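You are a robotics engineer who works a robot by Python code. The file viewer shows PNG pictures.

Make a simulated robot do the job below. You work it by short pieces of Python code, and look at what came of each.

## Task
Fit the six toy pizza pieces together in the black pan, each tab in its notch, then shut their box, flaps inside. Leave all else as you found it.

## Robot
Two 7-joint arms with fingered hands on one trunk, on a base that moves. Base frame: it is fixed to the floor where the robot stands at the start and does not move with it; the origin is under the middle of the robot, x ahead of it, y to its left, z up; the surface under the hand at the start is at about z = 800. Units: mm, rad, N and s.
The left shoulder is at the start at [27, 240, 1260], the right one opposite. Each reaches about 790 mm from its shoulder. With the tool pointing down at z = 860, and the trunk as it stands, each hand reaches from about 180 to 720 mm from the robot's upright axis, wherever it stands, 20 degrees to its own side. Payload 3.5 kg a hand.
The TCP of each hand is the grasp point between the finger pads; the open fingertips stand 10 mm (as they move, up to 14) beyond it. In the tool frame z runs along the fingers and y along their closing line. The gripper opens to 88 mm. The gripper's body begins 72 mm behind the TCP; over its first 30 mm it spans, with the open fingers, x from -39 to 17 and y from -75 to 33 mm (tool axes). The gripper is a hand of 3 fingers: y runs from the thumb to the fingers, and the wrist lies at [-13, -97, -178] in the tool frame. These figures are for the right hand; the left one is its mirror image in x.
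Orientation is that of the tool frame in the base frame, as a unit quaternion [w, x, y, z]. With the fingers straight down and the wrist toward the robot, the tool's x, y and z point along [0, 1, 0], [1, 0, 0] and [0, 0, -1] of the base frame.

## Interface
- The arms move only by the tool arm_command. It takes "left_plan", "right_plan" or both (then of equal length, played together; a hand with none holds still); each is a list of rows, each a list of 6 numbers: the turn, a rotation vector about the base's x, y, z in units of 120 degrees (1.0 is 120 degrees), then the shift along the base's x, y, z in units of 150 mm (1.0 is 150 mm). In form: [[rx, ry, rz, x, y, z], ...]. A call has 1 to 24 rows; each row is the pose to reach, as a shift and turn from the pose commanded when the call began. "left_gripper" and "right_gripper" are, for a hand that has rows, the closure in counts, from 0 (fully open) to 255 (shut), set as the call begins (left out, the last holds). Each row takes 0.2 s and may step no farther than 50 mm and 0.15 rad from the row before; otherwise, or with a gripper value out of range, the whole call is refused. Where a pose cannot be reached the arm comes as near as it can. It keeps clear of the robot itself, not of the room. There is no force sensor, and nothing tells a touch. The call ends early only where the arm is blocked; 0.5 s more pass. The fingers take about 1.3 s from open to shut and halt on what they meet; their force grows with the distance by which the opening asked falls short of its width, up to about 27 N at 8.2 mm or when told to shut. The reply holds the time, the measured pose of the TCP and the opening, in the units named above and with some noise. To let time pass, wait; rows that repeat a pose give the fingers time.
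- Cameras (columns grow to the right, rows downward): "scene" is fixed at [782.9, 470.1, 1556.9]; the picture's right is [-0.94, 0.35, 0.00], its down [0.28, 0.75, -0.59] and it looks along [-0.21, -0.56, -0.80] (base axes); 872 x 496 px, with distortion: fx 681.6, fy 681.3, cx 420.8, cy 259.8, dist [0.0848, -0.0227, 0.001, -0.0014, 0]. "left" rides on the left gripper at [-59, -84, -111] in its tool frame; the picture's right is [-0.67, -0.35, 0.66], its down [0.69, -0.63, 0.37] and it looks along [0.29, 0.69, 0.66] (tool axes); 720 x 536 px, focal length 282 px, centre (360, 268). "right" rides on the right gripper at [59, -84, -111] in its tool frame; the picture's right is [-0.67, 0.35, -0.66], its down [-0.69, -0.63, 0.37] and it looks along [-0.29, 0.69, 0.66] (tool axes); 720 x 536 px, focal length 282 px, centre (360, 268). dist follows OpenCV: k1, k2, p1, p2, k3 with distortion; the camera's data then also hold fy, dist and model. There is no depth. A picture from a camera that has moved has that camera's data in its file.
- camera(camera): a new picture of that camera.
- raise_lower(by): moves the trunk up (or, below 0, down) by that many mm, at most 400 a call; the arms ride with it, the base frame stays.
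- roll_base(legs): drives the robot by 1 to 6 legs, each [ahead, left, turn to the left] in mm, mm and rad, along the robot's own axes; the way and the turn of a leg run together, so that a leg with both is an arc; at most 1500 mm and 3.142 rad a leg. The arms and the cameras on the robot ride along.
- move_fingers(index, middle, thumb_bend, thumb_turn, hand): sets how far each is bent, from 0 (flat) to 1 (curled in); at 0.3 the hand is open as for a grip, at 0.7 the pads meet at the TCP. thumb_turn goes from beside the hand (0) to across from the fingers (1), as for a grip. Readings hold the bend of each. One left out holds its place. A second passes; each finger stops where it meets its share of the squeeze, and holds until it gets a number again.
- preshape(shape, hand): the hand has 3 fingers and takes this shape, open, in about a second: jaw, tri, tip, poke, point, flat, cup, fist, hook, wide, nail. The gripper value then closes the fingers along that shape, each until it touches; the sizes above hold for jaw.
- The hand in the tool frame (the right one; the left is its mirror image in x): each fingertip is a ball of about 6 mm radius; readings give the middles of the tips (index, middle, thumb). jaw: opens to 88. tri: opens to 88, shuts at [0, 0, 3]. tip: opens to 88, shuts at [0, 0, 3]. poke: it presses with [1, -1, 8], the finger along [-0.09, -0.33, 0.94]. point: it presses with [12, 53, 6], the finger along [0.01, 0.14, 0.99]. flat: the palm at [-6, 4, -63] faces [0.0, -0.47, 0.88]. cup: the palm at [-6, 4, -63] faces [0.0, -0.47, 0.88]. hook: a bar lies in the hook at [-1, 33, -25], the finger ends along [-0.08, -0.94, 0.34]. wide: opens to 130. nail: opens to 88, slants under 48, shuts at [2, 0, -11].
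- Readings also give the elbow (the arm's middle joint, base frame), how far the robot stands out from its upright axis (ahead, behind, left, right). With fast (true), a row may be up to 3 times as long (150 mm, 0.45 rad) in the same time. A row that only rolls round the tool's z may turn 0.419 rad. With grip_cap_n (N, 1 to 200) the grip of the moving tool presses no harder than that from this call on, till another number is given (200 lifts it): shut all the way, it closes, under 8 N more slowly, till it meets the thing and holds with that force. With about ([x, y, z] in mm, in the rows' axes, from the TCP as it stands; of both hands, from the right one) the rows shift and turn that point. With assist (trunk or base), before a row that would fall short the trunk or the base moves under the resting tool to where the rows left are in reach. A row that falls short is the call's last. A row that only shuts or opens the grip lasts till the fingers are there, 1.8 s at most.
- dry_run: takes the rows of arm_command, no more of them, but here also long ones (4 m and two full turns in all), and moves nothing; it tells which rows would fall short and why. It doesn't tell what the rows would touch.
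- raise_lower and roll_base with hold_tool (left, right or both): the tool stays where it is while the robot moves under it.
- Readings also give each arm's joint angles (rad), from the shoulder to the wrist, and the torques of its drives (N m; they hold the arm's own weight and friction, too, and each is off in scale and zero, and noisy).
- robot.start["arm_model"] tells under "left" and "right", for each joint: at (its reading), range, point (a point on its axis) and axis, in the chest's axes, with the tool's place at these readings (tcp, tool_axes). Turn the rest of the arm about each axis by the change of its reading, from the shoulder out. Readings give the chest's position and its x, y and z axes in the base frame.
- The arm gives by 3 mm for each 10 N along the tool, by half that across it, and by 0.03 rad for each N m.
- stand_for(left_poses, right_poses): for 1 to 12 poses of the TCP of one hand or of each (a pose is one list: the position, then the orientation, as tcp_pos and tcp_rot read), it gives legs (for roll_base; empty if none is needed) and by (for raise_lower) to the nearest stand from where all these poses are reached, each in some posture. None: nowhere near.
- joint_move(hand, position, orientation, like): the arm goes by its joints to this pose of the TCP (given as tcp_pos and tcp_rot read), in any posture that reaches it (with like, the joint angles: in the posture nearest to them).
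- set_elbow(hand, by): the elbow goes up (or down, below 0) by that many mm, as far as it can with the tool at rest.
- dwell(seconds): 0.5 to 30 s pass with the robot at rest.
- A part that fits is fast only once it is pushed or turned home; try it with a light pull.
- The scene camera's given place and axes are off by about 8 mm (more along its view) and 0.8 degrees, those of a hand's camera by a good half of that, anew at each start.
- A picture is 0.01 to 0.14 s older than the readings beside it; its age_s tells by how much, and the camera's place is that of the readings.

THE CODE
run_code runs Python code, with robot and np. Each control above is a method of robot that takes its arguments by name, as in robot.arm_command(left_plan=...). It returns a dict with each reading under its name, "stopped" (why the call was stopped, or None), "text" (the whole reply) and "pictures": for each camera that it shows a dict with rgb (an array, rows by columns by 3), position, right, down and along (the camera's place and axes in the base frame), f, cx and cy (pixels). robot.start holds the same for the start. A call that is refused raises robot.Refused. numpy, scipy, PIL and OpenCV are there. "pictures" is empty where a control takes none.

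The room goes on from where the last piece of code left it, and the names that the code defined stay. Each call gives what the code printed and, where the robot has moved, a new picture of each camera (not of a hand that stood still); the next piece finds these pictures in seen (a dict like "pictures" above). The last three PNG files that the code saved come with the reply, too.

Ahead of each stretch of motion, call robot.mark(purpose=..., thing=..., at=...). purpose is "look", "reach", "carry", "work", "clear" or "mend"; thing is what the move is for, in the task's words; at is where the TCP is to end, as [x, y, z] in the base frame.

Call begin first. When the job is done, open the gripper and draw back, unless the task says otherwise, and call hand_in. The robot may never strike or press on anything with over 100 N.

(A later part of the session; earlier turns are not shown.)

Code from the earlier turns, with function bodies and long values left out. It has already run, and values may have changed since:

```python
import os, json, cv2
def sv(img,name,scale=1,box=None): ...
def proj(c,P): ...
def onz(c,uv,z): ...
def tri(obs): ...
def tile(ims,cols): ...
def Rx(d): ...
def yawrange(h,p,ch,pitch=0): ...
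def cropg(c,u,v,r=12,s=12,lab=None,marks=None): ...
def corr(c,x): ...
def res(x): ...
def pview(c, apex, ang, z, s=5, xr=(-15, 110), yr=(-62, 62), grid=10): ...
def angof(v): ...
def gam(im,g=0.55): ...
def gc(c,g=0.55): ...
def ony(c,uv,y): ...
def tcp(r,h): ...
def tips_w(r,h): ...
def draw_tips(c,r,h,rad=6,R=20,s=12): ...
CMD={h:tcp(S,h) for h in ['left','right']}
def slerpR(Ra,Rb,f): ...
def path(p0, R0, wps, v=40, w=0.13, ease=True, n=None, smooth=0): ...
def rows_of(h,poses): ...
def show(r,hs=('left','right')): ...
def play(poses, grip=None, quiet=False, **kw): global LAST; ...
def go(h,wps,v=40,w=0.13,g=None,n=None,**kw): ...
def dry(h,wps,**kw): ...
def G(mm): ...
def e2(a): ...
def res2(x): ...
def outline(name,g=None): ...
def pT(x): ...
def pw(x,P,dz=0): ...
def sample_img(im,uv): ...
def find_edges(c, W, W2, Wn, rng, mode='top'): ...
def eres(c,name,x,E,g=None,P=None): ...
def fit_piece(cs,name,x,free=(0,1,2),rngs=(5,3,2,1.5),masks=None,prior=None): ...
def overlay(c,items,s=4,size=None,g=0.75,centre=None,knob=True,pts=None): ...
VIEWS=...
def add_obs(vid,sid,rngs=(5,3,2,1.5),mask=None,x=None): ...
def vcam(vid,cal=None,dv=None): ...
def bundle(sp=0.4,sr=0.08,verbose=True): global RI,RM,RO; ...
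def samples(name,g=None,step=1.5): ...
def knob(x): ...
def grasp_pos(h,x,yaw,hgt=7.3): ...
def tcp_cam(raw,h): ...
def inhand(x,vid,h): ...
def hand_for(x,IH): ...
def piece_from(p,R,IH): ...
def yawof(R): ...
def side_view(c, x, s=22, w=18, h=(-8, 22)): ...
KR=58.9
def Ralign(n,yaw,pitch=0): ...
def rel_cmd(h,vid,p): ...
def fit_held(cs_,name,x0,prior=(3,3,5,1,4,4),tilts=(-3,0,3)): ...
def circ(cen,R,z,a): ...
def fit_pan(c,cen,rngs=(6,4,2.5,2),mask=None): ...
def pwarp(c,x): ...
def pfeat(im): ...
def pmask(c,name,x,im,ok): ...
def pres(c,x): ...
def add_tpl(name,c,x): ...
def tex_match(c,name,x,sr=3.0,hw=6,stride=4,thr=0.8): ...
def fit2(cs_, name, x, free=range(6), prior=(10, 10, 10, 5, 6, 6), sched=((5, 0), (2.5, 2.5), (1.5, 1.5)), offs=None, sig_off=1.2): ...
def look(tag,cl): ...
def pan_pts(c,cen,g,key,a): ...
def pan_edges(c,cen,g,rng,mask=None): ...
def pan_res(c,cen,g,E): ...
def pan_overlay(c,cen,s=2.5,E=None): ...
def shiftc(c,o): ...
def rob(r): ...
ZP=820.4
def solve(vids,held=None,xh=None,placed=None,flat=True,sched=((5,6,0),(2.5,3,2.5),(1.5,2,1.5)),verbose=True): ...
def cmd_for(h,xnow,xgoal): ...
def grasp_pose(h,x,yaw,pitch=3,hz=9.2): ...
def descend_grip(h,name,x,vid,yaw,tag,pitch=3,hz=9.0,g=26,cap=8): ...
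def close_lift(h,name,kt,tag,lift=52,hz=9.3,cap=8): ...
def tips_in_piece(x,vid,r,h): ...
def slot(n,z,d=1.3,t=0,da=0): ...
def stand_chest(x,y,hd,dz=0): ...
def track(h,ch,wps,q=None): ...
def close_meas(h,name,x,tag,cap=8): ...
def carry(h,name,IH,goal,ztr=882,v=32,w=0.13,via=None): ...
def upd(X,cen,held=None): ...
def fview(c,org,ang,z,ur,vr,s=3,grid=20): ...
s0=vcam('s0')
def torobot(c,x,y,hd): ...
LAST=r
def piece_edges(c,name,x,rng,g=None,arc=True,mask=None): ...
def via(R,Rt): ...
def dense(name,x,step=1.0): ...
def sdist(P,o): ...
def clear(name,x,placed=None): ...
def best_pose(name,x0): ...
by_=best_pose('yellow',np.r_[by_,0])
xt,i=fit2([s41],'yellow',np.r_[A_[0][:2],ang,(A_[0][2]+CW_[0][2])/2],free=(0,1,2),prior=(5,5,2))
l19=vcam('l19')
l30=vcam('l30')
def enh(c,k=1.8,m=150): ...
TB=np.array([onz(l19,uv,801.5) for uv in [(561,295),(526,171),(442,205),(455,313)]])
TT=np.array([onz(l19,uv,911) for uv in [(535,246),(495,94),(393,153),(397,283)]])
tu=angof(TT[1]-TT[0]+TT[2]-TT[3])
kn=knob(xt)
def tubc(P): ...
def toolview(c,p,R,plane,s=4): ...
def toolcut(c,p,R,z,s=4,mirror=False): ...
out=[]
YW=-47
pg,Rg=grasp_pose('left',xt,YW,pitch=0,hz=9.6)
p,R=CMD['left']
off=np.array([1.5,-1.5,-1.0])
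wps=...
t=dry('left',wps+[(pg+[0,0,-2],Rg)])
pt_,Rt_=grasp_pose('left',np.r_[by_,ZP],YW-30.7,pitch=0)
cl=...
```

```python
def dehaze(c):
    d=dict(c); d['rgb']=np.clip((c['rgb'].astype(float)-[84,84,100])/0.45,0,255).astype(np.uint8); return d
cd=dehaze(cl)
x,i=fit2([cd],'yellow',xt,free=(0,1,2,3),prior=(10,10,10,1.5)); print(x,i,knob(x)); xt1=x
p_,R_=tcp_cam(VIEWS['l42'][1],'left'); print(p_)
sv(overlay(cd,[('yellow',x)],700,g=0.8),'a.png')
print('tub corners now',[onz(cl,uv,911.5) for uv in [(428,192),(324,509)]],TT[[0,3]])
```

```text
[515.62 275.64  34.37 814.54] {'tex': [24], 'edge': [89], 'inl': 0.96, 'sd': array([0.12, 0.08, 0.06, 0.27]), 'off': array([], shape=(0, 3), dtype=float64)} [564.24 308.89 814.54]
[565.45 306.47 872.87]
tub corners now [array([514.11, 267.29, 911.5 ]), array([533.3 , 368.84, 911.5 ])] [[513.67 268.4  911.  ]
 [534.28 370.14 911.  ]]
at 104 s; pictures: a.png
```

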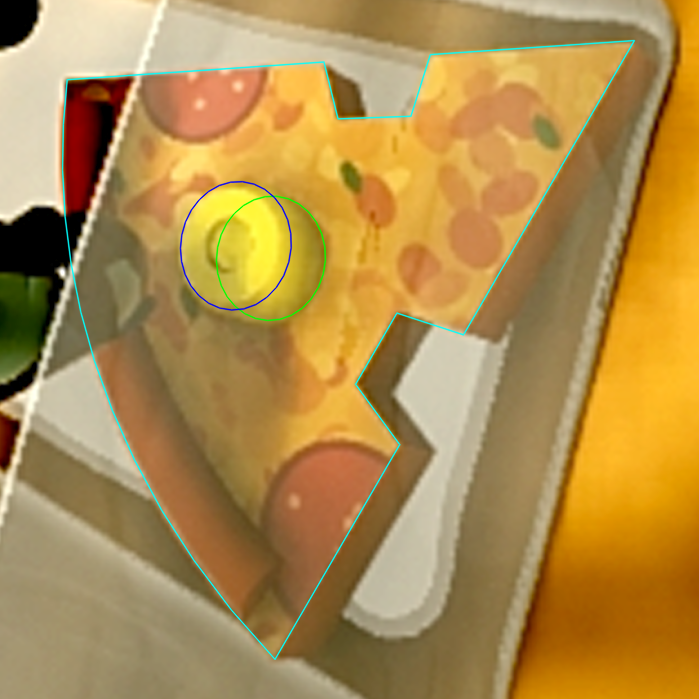

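```python
pg,Rg=grasp_pose('left',xt1,YW,0,9.6); c_=rel_cmd('left','l42',pg); print(pg,c_)
robot.mark(purpose='mend',thing='pizza piece with the yellow knob',at=list(map(float,pg)))
r=play({'left':[(c_+[dx,0,z],Rg) for dx,z in ((2,34),(1.5,20),(0.7,9),(0,2.5),(0,0))]})
cl,cs=look('43',['left','scene']); cd=dehaze(cl); p_,R_=tcp_cam(VIEWS['l43'][1],'left')
x,i=fit2([cd],'yellow',xt1,free=(0,1,2,3),prior=(10,10,10,2)); kt=R_.T@(knob(x)-p_); print(x,i,'knob in tool',kt); xt2=x
sv(overlay(cd,[('yellow',x)],700,g=0.8),'a.png')
```

```text
[563.25 307.02 824.14] [564.65 304.55 821.09]
t 105.7 stopped None
left [562.9 305.9 822.9] err [-1.75  1.35  1.81] [0.   0.   0.07] open 25.8 tips [[-4.6, 18.6, 3.3], [9.3, 19.5, 2.6], [-0.5, -20.5, 2.2]] q [0.332, 1.154, -0.963, 1.955, 0.798, -0.649, 0.604] tq [3.67, 12.48, 5.64, 2.27, -0.22, 0.06, -0.01] elbow [360.4, 596.3, 1127.5]
[516.83 276.65  34.27 814.15] {'tex': [11], 'edge': [72], 'inl': 0.88, 'sd': array([0.14, 0.08, 0.08, 0.23]), 'off': array([], shape=(0, 3), dtype=float64)} knob in tool [ 3.02 -1.17  9.02]
at 106 s; pictures: scene, left, a.png
```

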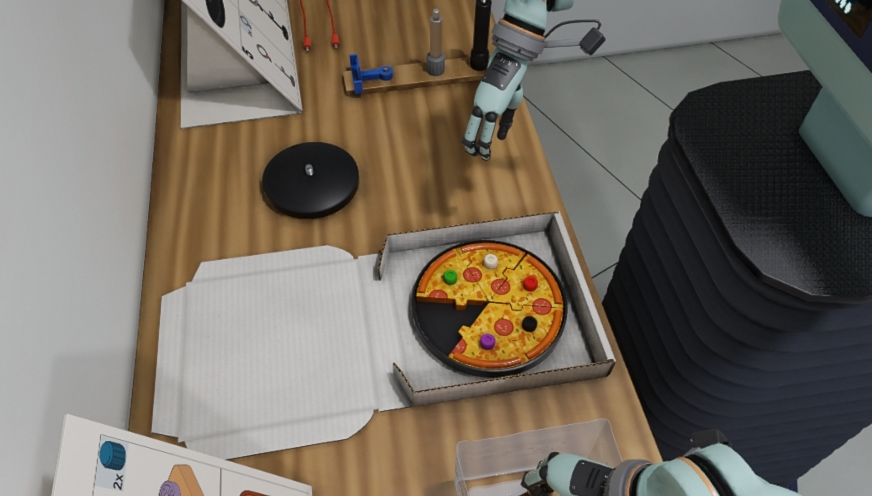

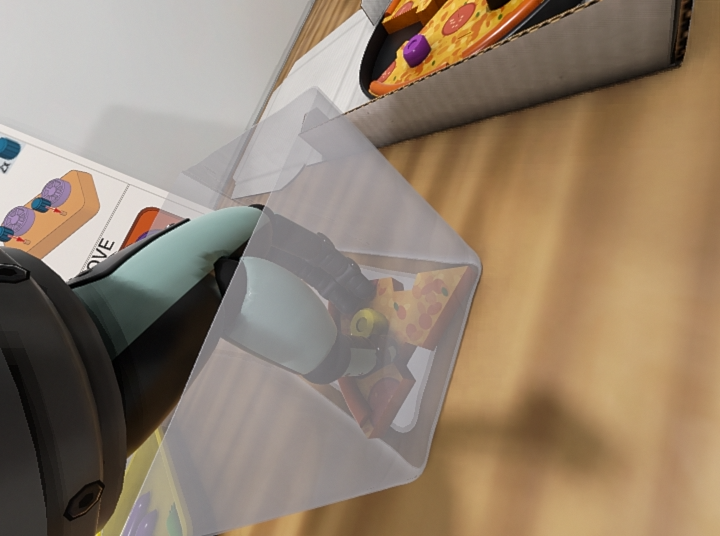

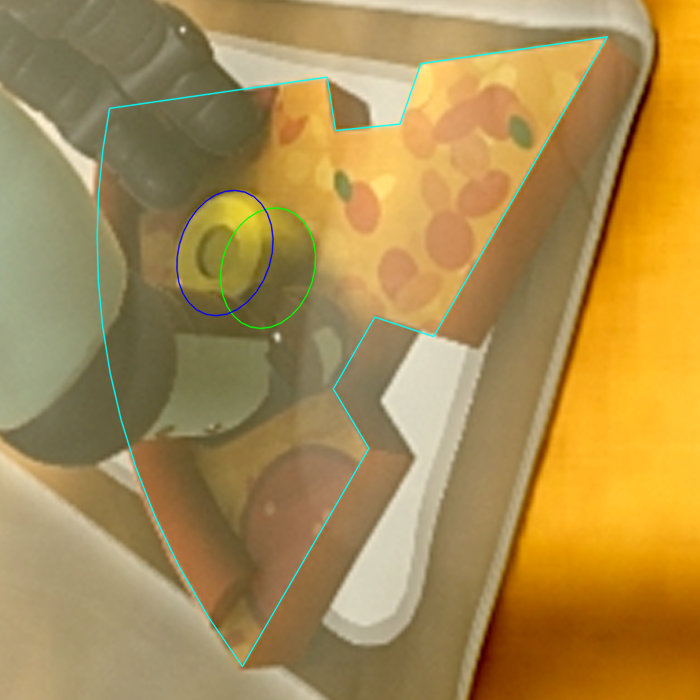

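```python
r=play({'left':[CMD['left']]},{'left':255},grip_cap_n=8)
cl,=look('44',['left']); x,i=fit2([dehaze(cl)],'yellow',np.r_[xt2,0,0],prior=(10,10,10,3,2,2)); tp=tips_in_piece(x,'l44',r,'left'); print(x,i,tp); IH=inhand(x,'l44','left')
p,R=CMD['left']; du=e2(tu)
robot.mark(purpose='carry',thing='pizza piece with the yellow knob',at=[597.0,54.0,830.0])
r=play({'left':[(p+du*a+[0,0,z],R) for a,z in ((2,4),(6,12),(10,27),(12,45),(12,60))]})
cl,=look('45',['left']); x0=piece_from(*tcp_cam(VIEWS['l45'][1],'left'),IH)
x,i=fit2([dehaze(cl)],'yellow',x0); tp=tips_in_piece(x,'l45',r,'left'); print(x0,x,i,tp); IH=inhand(x,'l45','left')
sv(overlay(dehaze(cl),[('yellow',x)],700,g=0.8),'a.png')
```

```text
t 106.6 stopped None
left [562.8 306.4 823.2] err [-1.85  1.85  2.11] [0.   0.   0.07] open 13.4 tips [[-5.0, 11.7, 3.2], [9.7, 13.2, 3.6], [0.2, -15.4, 3.4]] q [0.333, 1.154, -0.963, 1.955, 0.799, -0.651, 0.604] tq [3.73, 11.38, 5.12, 2.29, 0.02, -0.06, -0.01] elbow [360.4, 596.3, 1127.5]
[518.66 275.13  34.79 814.81   0.61  -1.44] {'tex': [9], 'edge': [77], 'inl': 0.95, 'sd': array([0.18, 0.14, 0.24, 0.32, 0.29, 0.42]), 'off': array([], shape=(0, 3), dtype=float64)} [[ -6.35 -11.8    5.72]
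 [  8.39 -11.12   4.94]
 [ -5.21  15.77   5.15]]
t 108.1 stopped None
left [574.7 303.7 882.1] err [-1.73  1.42  1.01] [0.   0.   0.07] open 9.7 tips [[-4.9, 8.4, 2.4], [10.2, 12.4, 4.3], [-0.5, -13.3, 3.2]] q [0.424, 1.269, -0.935, 2.084, 0.949, -0.742, 0.651] tq [4.45, 11.64, 7.24, 2.18, -0.33, 0.16, 0.01] elbow [377.6, 610.1, 1169.6]
[530.05 272.24  34.75 875.33   0.71  -1.4 ] [530.81 269.21  36.69 876.36  -2.11  -3.9 ] {'tex': [0], 'edge': [14], 'inl': 0.43, 'sd': array([2.44, 1.97, 1.69, 3.97, 3.26, 3.27]), 'off': array([], shape=(0, 3), dtype=float64)} [[-5.63 -7.64  5.31]
 [ 9.65 -9.81  2.26]
 [-3.76 14.43  5.19]]
at 108 s; pictures: scene, left, a.png
```

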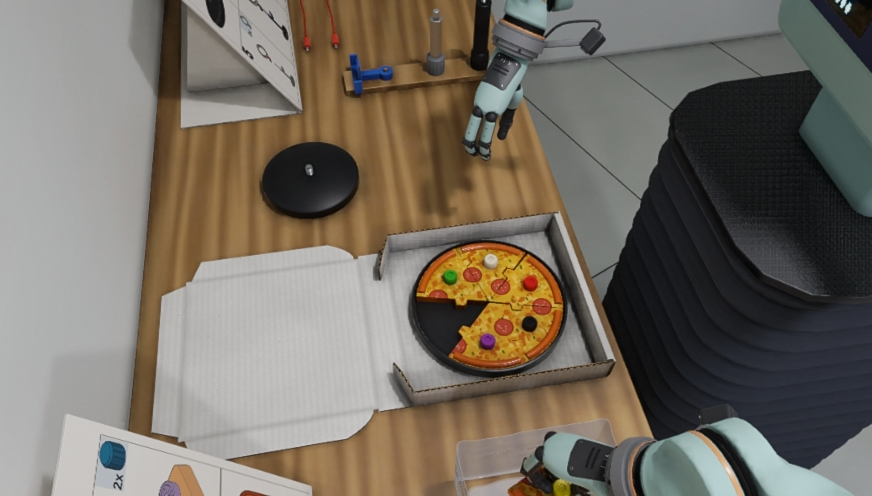

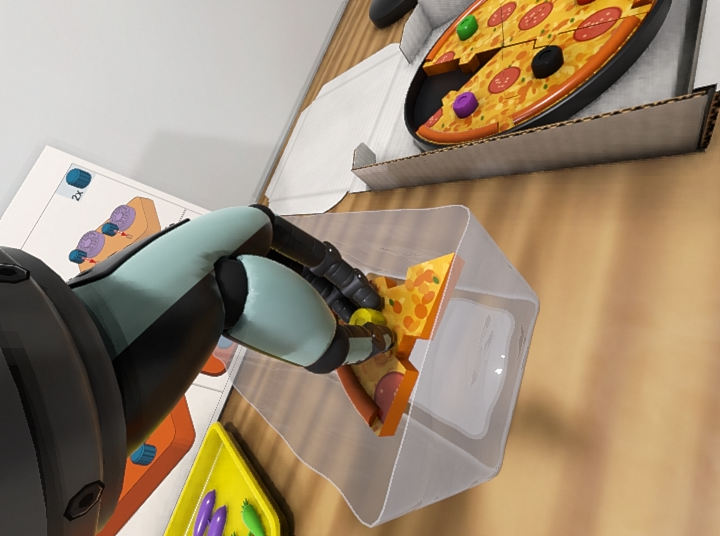

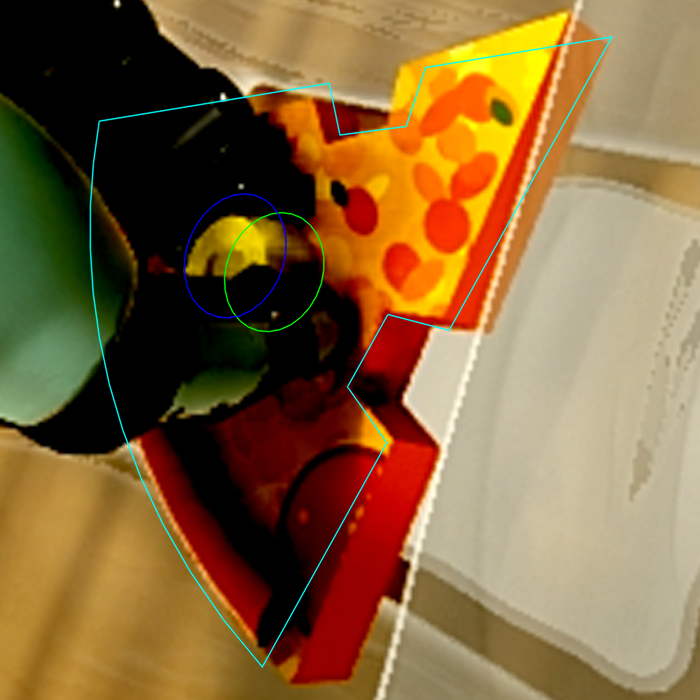

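```python
best=[]
for da in (0,4,8):
  for ty in (0,5,10):
    xi=x0.copy(); k=knob(x0); xi[2]+=da; xi[:2]=(k-KR*e2(xi[2]))[:2]; xi[5]=ty; xi[3]-=1
    x,i=fit2([cl],'yellow',xi,sched=((6,0),(3,3),(1.5,1.5))); best.append((i['tex'][0]*i['inl'],x,i))
best.sort(key=lambda a:-a[0]); x=best[0][1]; print(x,best[0][2]); p_,R_=tcp_cam(VIEWS['l45'][1],'left')
print('knob in tool',R_.T@(knob(x)-p_),tips_in_piece(x,'l45',LAST,'left'),LAST['left_bend']); IH=inhand(x,'l45','left'); xh=x
print(tubc(pw(x,outline('yellow'))[[0,5,17]]))
sv(tile([overlay(cl,[('yellow',x)],700,g=0.7),cv2.resize(cropg(gc(cl,0.6),368,320,40,8),(700,700))],2),'a.png')
```

```text
[535.38 266.35  42.48 874.63   1.01   1.16] {'tex': [22], 'edge': [77], 'inl': 0.96, 'sd': array([0.16, 0.1 , 0.21, 0.27, 0.27, 0.32]), 'off': array([], shape=(0, 3), dtype=float64)}
knob in tool [3.65 0.94 9.31] [[ -8.59  -7.44   6.87]
 [  6.59 -11.28   5.33]
 [ -4.45  14.29   5.77]] [0.68, 0.64, 0.64, 1.0]
[[-19.5  -46.55 875.83]
 [ 66.21  -9.52 873.36]
 [ -8.71  46.23 875.01]]
at 108 s; pictures: a.png
```

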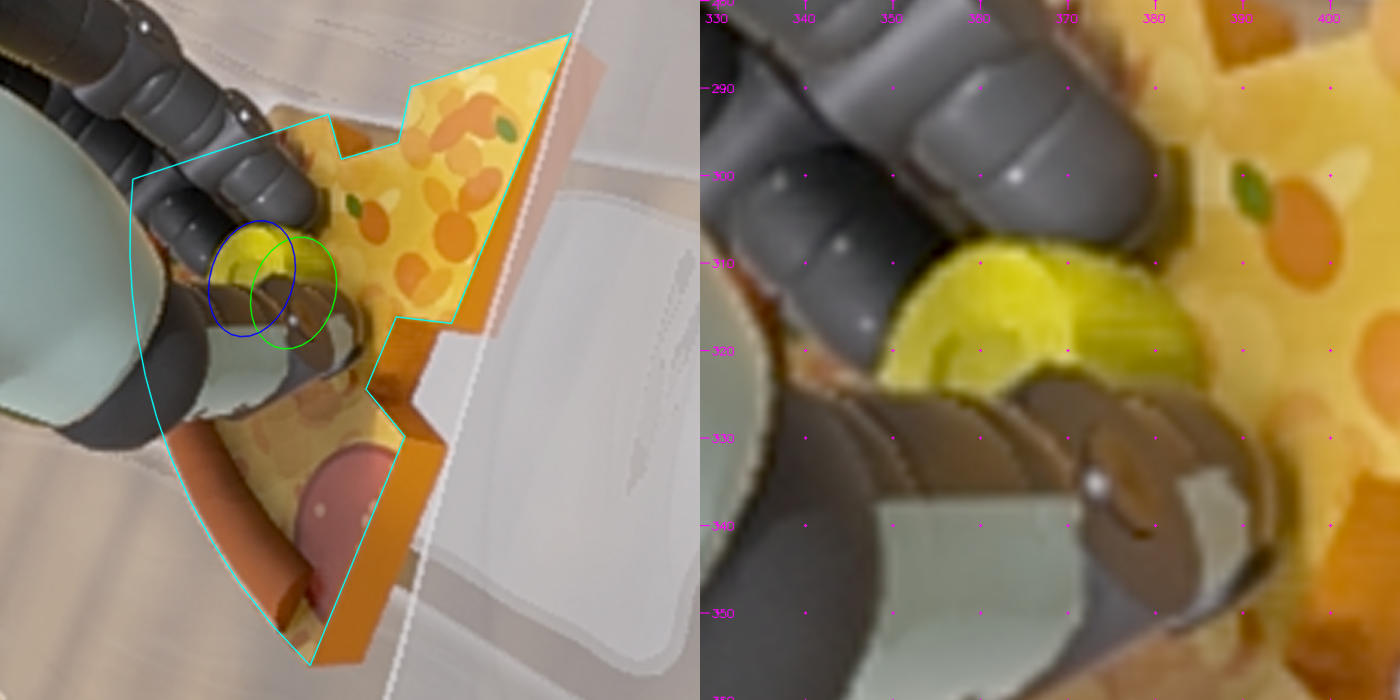

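```python
p,R=CMD['left']; dv=e2(tu+90); dz=xh[3]-814.2
robot.mark(purpose='mend',thing='pizza piece with the yellow knob',at=list(map(float,p+du*10+dv*2-[0,0,dz])))
r=play({'left':[(p+du*10*f+dv*2*min(1,2*f)-[0,0,dz*f],R) for f in (0.25,0.6,0.88,1.0)]})
r=play({'left':[CMD['left']]},{'left':G(22)})
cl,=look('46',['left']); cd=dehaze(cl); p_,R_=tcp_cam(VIEWS['l46'][1],'left'); x0=piece_from(p_,R_,IH)
best=[]
for da in (-4,0,4,8):
    xi=x0[:4].copy(); k=knob(x0); xi[2]+=da; xi[:2]=(k-KR*e2(xi[2]))[:2]
    x,i=fit2([cd],'yellow',xi,free=(0,1,2,3),prior=(10,10,10,2),sched=((6,6),(3,3),(1.5,1.5))); best.append((i['edge'][0]*i['inl'],x,i))
best.sort(key=lambda a:-a[0]); x=best[0][1]; kt=R_.T@(knob(x)-p_); print(x,best[0][2],'knob in tool',kt); xt2=x
print(tubc(pw(x,outline('yellow'))[[0,5,17]]))
sv(overlay(cd,[('yellow',x)],700,g=0.8),'a.png')
```

```text
t 109.4 stopped None
left [586.  303.  822.9] err [-0.63  0.64  2.24] [0.11 0.04 0.07] open 9.9 tips [[-4.9, 8.4, 2.4], [9.7, 12.5, 3.0], [-0.5, -13.3, 3.2]] q [0.401, 1.134, -0.99, 1.883, 0.878, -0.634, 0.541] tq [4.54, 10.98, 5.51, 1.83, -0.22, 0.03, 0.04] elbow [373.2, 588.0, 1129.4]
t 110.9 stopped None
left [586.4 303.2 822.6] err [-0.23  0.84  1.94] [0.   0.   0.07] open 25.4 tips [[-5.1, 16.0, 3.0], [9.6, 19.7, 2.5], [-0.2, -20.2, 1.7]] q [0.4, 1.134, -0.988, 1.883, 0.876, -0.634, 0.543] tq [4.1, 10.7, 6.24, 2.12, -0.19, 0.23, 0.03] elbow [373.2, 588.0, 1129.4]
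[545.28 265.15  42.7  813.19] {'tex': [31], 'edge': [74], 'inl': 0.96, 'sd': array([0.15, 0.09, 0.08, 0.23]), 'off': array([], shape=(0, 3), dtype=float64)} knob in tool [2.52 1.12 9.1 ]
[[ -9.56 -45.86 813.19]
 [ 76.04  -8.5  813.19]
 [  0.89  46.95 813.19]]
at 111 s; pictures: scene, left, a.png
```

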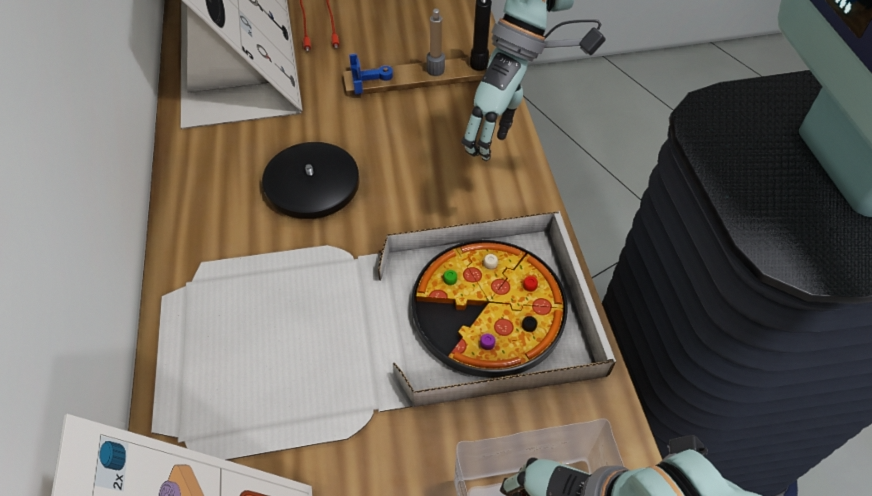

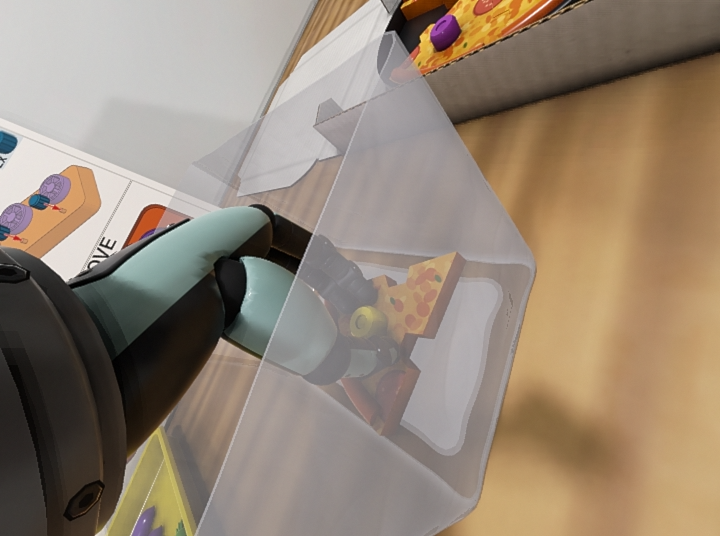

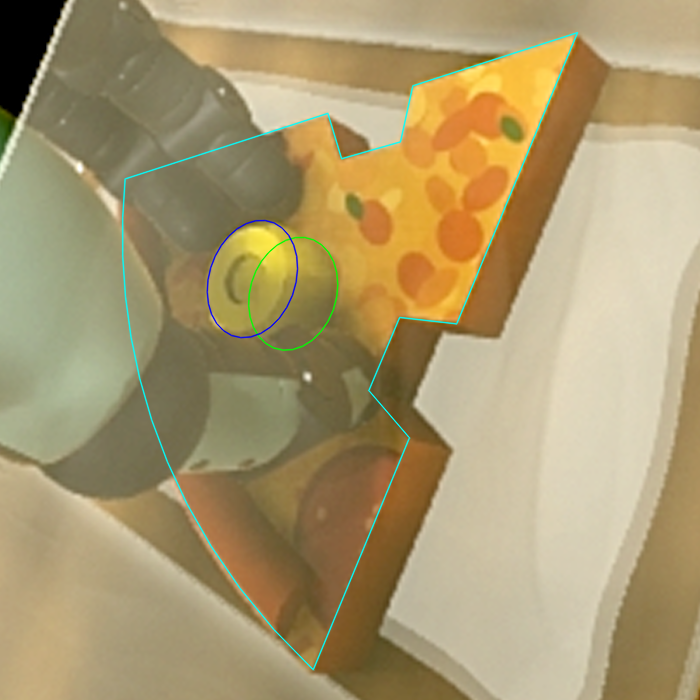

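```python
r=play({'left':[CMD['left']]},{'left':G(9.5)},grip_cap_n=16); print(r['left_bend'])
cl,=look('47',['left']); x,i=fit2([dehaze(cl)],'yellow',np.r_[xt2,0,0],prior=(10,10,10,3,2,2)); tp=tips_in_piece(x,'l47',r,'left'); print(x,i,tp); IH=inhand(x,'l47','left')
p,R=CMD['left']
robot.mark(purpose='carry',thing='pizza piece with the yellow knob',at=[597.0,54.0,830.0])
r=play({'left':[(p+dv*a+[0,0,z],R) for a,z in ((1,5),(2,16),(2.5,34),(3,54),(3,70))]}); print(r['left_bend'])
cl,=look('48',['left']); p_,R_=tcp_cam(VIEWS['l48'][1],'left'); x0=piece_from(p_,R_,IH)
x,i=fit2([cl],'yellow',x0,sched=((7,0),(4,4),(2,2),(1.5,1.5))); tp=tips_in_piece(x,'l48',r,'left'); print(x0,x,i,tp,R_.T@(knob(x)-p_)); IH=inhand(x,'l48','left')
sv(tile([overlay(cl,[('yellow',x)],700,g=0.7),cv2.resize(cropg(gc(cl,0.6),368,320,40,8),(700,700))],2),'a.png')
```

```text
t 111.6 stopped None
left [585.8 303.1 822.1] err [-0.83  0.74  1.44] [0.   0.   0.07] open 17.2 tips [[-5.3, 5.7, 1.0], [9.5, 16.5, 3.1], [-1.1, -8.1, 0.0]] q [0.4, 1.133, -0.988, 1.883, 0.874, -0.634, 0.543] tq [4.6, 12.24, 6.39, 2.4, -0.13, 0.18, 0.03] elbow [373.2, 588.0, 1129.4]
[0.71, 0.62, 0.63, 1.0]
[543.27 266.57  39.81 812.9    0.4    0.61] {'tex': [0], 'edge': [21], 'inl': 1.0, 'sd': array([0.54, 0.32, 0.92, 1.33, 1.15, 1.61]), 'off': array([], shape=(0, 3), dtype=float64)} [[ -7.1   -4.41   8.06]
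 [  8.33 -14.34   6.22]
 [ -3.73   9.62   8.97]]
t 113.1 stopped None
left [586.9 305.1 892.5] err [-0.29 -0.21  1.84] [ 0.15 -0.06  0.07] open 10.1 tips [[-5.1, 4.1, 1.9], [9.6, 14.0, 4.1], [-1.6, -7.9, 0.8]] q [0.464, 1.286, -0.942, 2.07, 1.009, -0.738, 0.621] tq [5.17, 12.87, 6.57, 1.8, -0.09, 0.27, 0.03] elbow [378.5, 607.6, 1175.8]
[0.71, 0.62, 0.65, 1.0]
[544.65 268.81  39.8  883.77   0.49   0.61] [551.09 270.94  41.65 883.74   2.88   0.25] {'tex': [14], 'edge': [68], 'inl': 0.95, 'sd': array([0.18, 0.12, 0.28, 0.31, 0.35, 0.36]), 'off': array([], shape=(0, 3), dtype=float64)} [[-13.29  -1.49   7.25]
 [  1.68 -11.09   5.6 ]
 [-10.12  10.64   7.75]] [8.2  2.6  9.12]
at 113 s; pictures: scene, left, a.png
```

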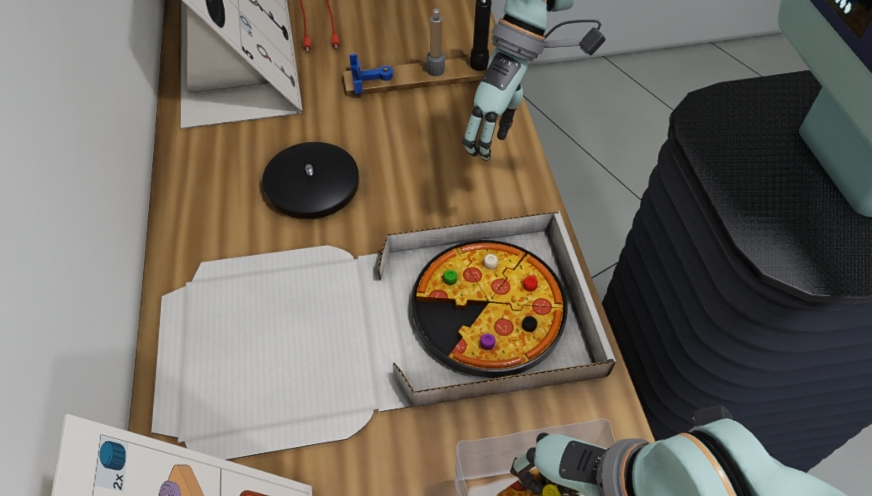

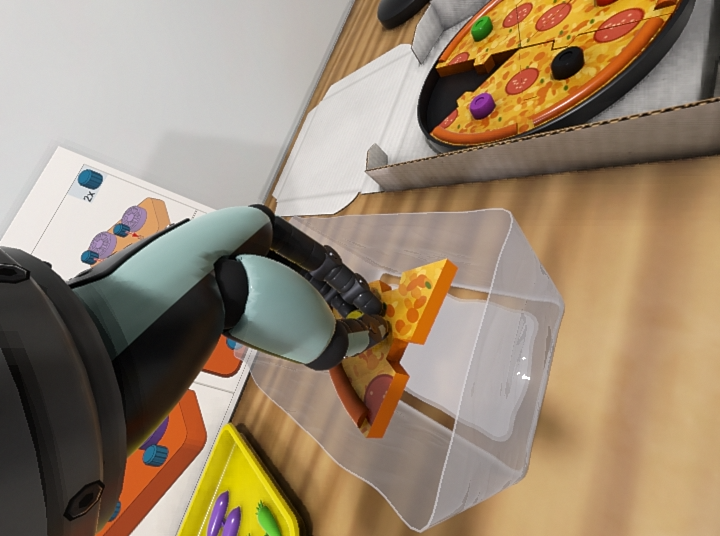

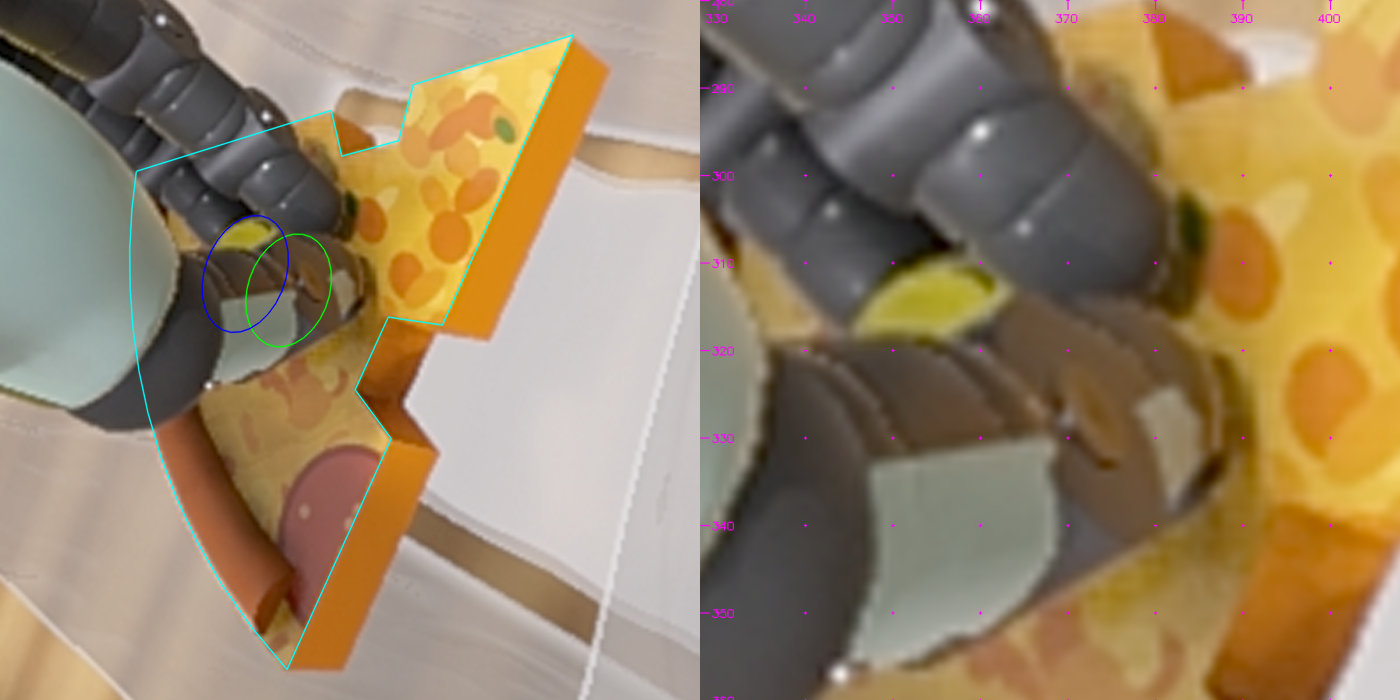

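```python
xh=x; print(tubc(pw(xh,outline('yellow'))[[0,5,17]]))
p,R=CMD['left']; dz=xh[3]-814.3
robot.mark(purpose='mend',thing='pizza piece with the yellow knob',at=list(map(float,p-dv*4.5-[0,0,dz])))
r=play({'left':[(p-dv*4.5*min(1,2.5*f)-[0,0,dz*f],R) for f in (0.2,0.55,0.86,1.0)]},grip_cap_n=7)
r=play({'left':[CMD['left']]},{'left':G(24)})
def fit_in_tub(tag,x0):
    cl,=look(tag,['left']); cd=dehaze(cl); p_,R_=tcp_cam(VIEWS['l'+tag][1],'left'); best=[]
    for da in (-4,0,4,8):
        xi=np.array(x0[:4]); k=knob(x0); xi[2]+=da; xi[:2]=(k-KR*e2(xi[2]))[:2]
        x,i=fit2([cd],'yellow',xi,free=(0,1,2,3),prior=(10,10,10,2),sched=((6,7),(3,3),(1.5,1.5))); best.append((i['edge'][0]*i['inl'],x,i))
    best.sort(key=lambda a:-a[0]); x=best[0][1]; kt=R_.T@(knob(x)-p_); print(x,best[0][2],'knob in tool',kt)
    print(tubc(pw(x,outline('yellow'))[[0,5,17]]),'tcp',tubc(p_))
    sv(overlay(cd,[('yellow',x)],700,g=0.8),'a.png'); return x,kt
xt2,kt=fit_in_tub('49',np.r_[(xh[:2]-4.5*dv[:2]),xh[2],813.5])
```

```text
[[ -4.95 -39.08 884.  ]
 [ 81.27  -3.27 881.3 ]
 [  7.25  53.5  886.  ]]
t 114.4 stopped None
left [586.2 302.1 823.3] err [-0.15  1.21  2.09] [0.   0.   0.07] open 9.5 tips [[-5.3, 6.1, 2.9], [8.9, 14.2, 3.5], [-1.2, -9.8, 1.8]] q [0.401, 1.131, -0.986, 1.885, 0.876, -0.641, 0.546] tq [4.32, 11.19, 5.89, 2.26, -0.25, 0.13, -0.03] elbow [375.1, 589.9, 1129.5]
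t 115.9 stopped None
left [586.2 302.3 823. ] err [-0.15  1.41  1.79] [0.   0.   0.07] open 24.8 tips [[-4.6, 18.0, 3.4], [9.6, 18.5, 2.3], [0.0, -17.7, 1.8]] q [0.4, 1.131, -0.986, 1.885, 0.874, -0.641, 0.545] tq [4.71, 11.88, 6.55, 2.3, -0.16, 0.15, 0.02] elbow [376.3, 590.9, 1127.5]
[547.96 270.85  36.67 814.24] {'tex': [27], 'edge': [76], 'inl': 0.94, 'sd': array([0.16, 0.08, 0.08, 0.23]), 'off': array([], shape=(0, 3), dtype=float64)} knob in tool [8.92 3.33 9.07]
[[ -8.01 -39.75 814.24]
 [ 81.04 -11.6  814.24]
 [ 12.13  51.45 814.24]] tcp [ 23.79  -1.52 823.32]
at 116 s; pictures: scene, left, a.png
```

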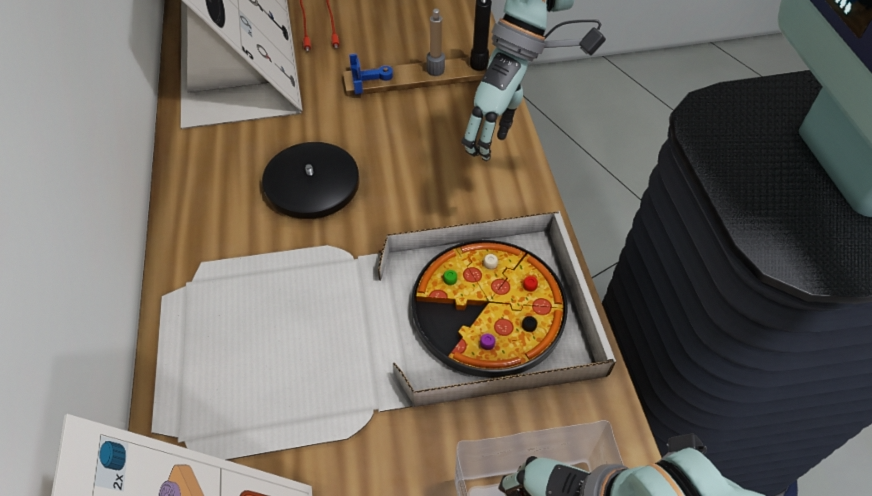

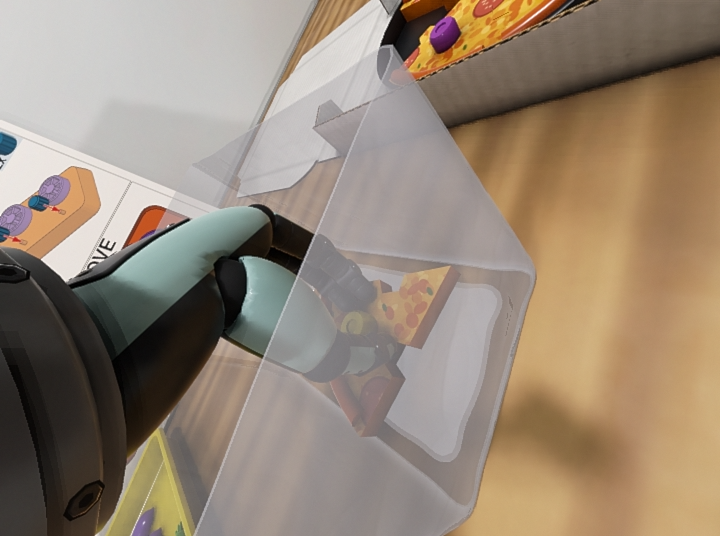

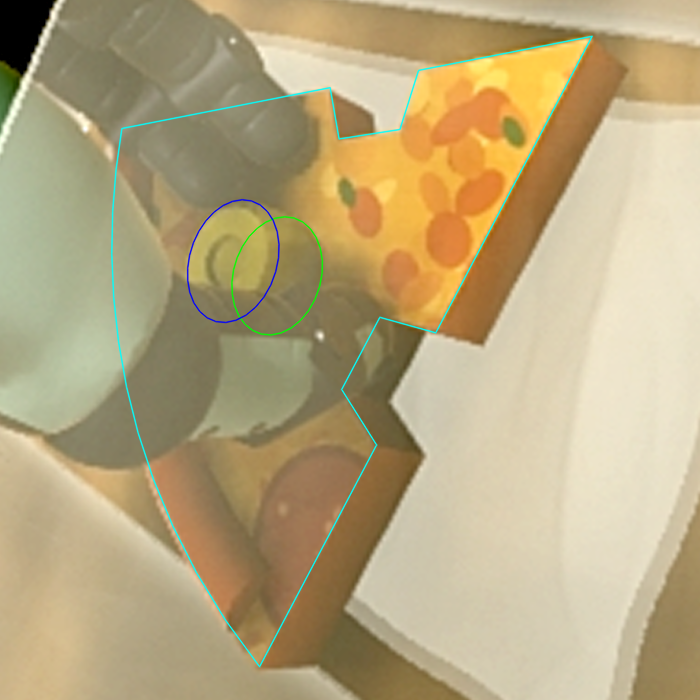

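```python
p,R=CMD['left']; pn=p+R@[kt[0]-1.0,kt[1]+0.2,0]
r=play({'left':[((p+pn)/2+[0,0,0.6],R),(pn,R)]},quiet=True)
xt2,kt=fit_in_tub('50',xt2)
if abs(kt[0]-1)<1.6 and abs(kt[1])<2.5:
    r=robot.move_fingers(index=0.645,middle=0.668,thumb_bend=0.655,hand='left'); LAST=r; show(r,['left']); print(r['left_bend'],r['left_shape'])
    xt2,kt=fit_in_tub('51',xt2); print(tips_in_piece(xt2,'l51',r,'left'))
```

```text
[549.   272.1   37.5  813.86] {'tex': [30], 'edge': [77], 'inl': 0.93, 'sd': array([0.14, 0.08, 0.08, 0.22]), 'off': array([], shape=(0, 3), dtype=float64)} knob in tool [ 2.1  -0.51  9.14]
[[ -7.22 -38.33 813.86]
 [ 81.41  -8.89 813.86]
 [ 11.6   53.15 813.86]] tcp [ 31.07   3.7  823.  ]
t 117.7 stopped None
left [594.2 304.5 824.1] err [-0.35  0.79  2.89] [0.   0.   0.07] open 13.4 tips [[-4.8, 15.9, 3.2], [9.0, 14.1, 4.1], [-0.9, -13.2, 3.3]] q [0.426, 1.133, -1.0, 1.859, 0.908, -0.625, 0.517] tq [4.92, 12.27, 6.45, 2.5, -0.14, 0.17, 0.0] elbow [383.9, 586.4, 1129.6]
[0.61, 0.62, 0.65, 1.0] fingers
[550.9  266.88  39.24 813.65] {'tex': [29], 'edge': [81], 'inl': 0.96, 'sd': array([0.14, 0.08, 0.07, 0.22]), 'off': array([], shape=(0, 3), dtype=float64)} knob in tool [1.8  2.99 9.66]
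[[ -4.37 -43.1  813.65]
 [ 83.33 -10.98 813.65]
 [ 11.66  48.91 813.65]] tcp [ 29.9    2.41 823.3 ]
[[ -5.69 -13.32   6.5 ]
 [  7.95 -10.57   5.58]
 [ -3.82  15.98   6.31]]
at 118 s; pictures: scene, left, a.png
```

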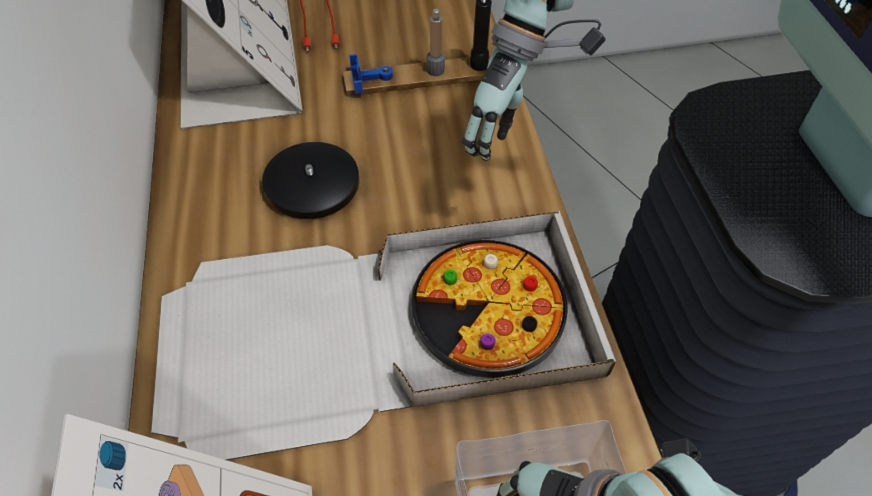

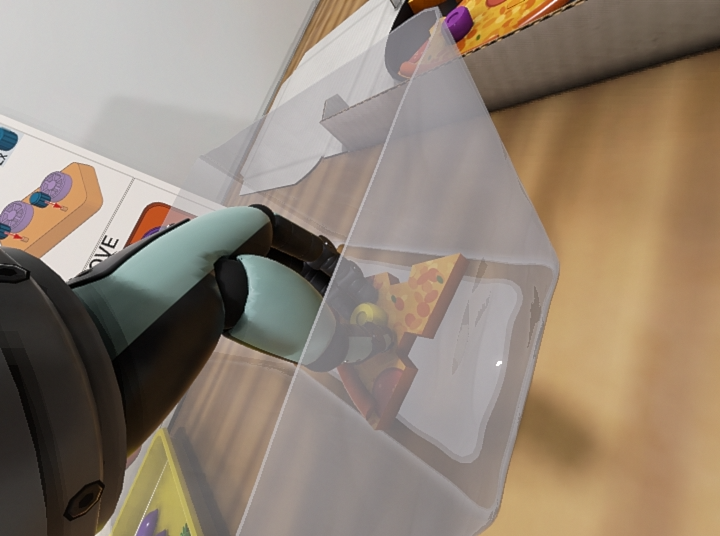

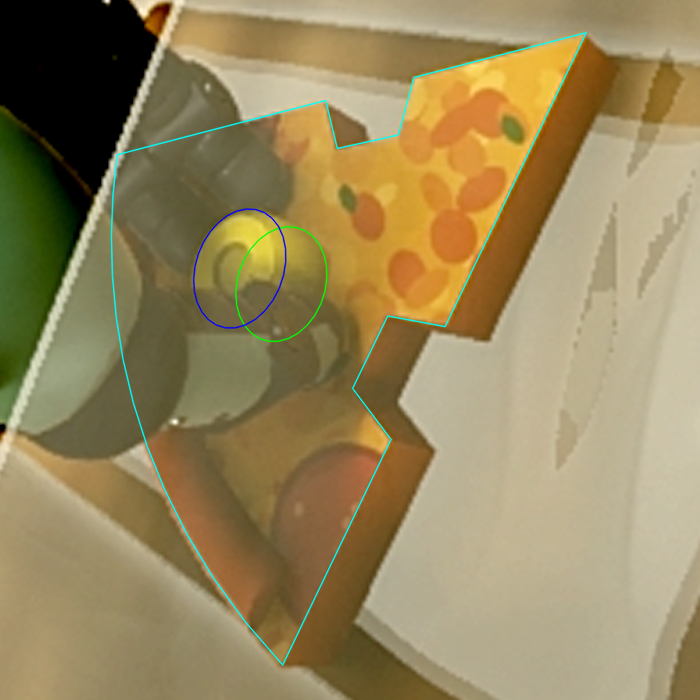

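```python
IH=inhand(np.r_[xt2,0,0],'l51','left'); p,R=CMD['left']
robot.mark(purpose='carry',thing='pizza piece with the yellow knob',at=[597.0,54.0,830.0])
r=play({'left':[(p+dv*a+[0,0,z],R) for a,z in ((0,5),(0,16),(0,34),(0,54),(0,70))]}); print(r['left_bend'])
cl,=look('52',['left']); p_,R_=tcp_cam(VIEWS['l52'][1],'left'); x0=piece_from(p_,R_,IH)
x,i=fit2([cl],'yellow',x0,sched=((7,0),(4,4),(2,2),(1.5,1.5))); tp=tips_in_piece(x,'l52',r,'left'); print(x0,x,i,tp,R_.T@(knob(x)-p_)); IH=inhand(x,'l52','left'); xh=x
print(tubc(pw(xh,outline('yellow'))[[0,5,17]]))
sv(tile([overlay(cl,[('yellow',x)],700,g=0.7),cv2.resize(cropg(gc(cl,0.6),368,320,40,8),(700,700))],2),'a.png')
```

```text
t 119.2 stopped None
left [594.4 305.1 892.3] err [-0.15  1.39  1.09] [0.   0.   0.07] open 13.4 tips [[-4.8, 15.9, 3.2], [10.4, 13.5, 3.8], [0.2, -12.4, 2.0]] q [0.489, 1.279, -0.955, 2.042, 1.035, -0.733, 0.599] tq [5.35, 11.32, 7.14, 1.95, -0.31, 0.19, 0.02] elbow [384.4, 605.4, 1177.8]
[0.61, 0.62, 0.65, 1.0]
[551.96 267.83  39.27 883.78   0.03   0.02] [552.25 267.12  39.61 883.84   1.97   0.84] {'tex': [23], 'edge': [78], 'inl': 0.96, 'sd': array([0.16, 0.11, 0.22, 0.29, 0.28, 0.33]), 'off': array([], shape=(0, 3), dtype=float64)} [[ -5.64 -12.69   6.79]
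 [  9.39  -9.35   6.27]
 [ -2.45  15.9    6.98]] [1.55 3.34 9.59]
[[ -3.08 -42.61 884.71]
 [ 84.36  -9.91 881.92]
 [ 12.36  49.5  885.13]]
at 119 s; pictures: scene, left, a.png
```

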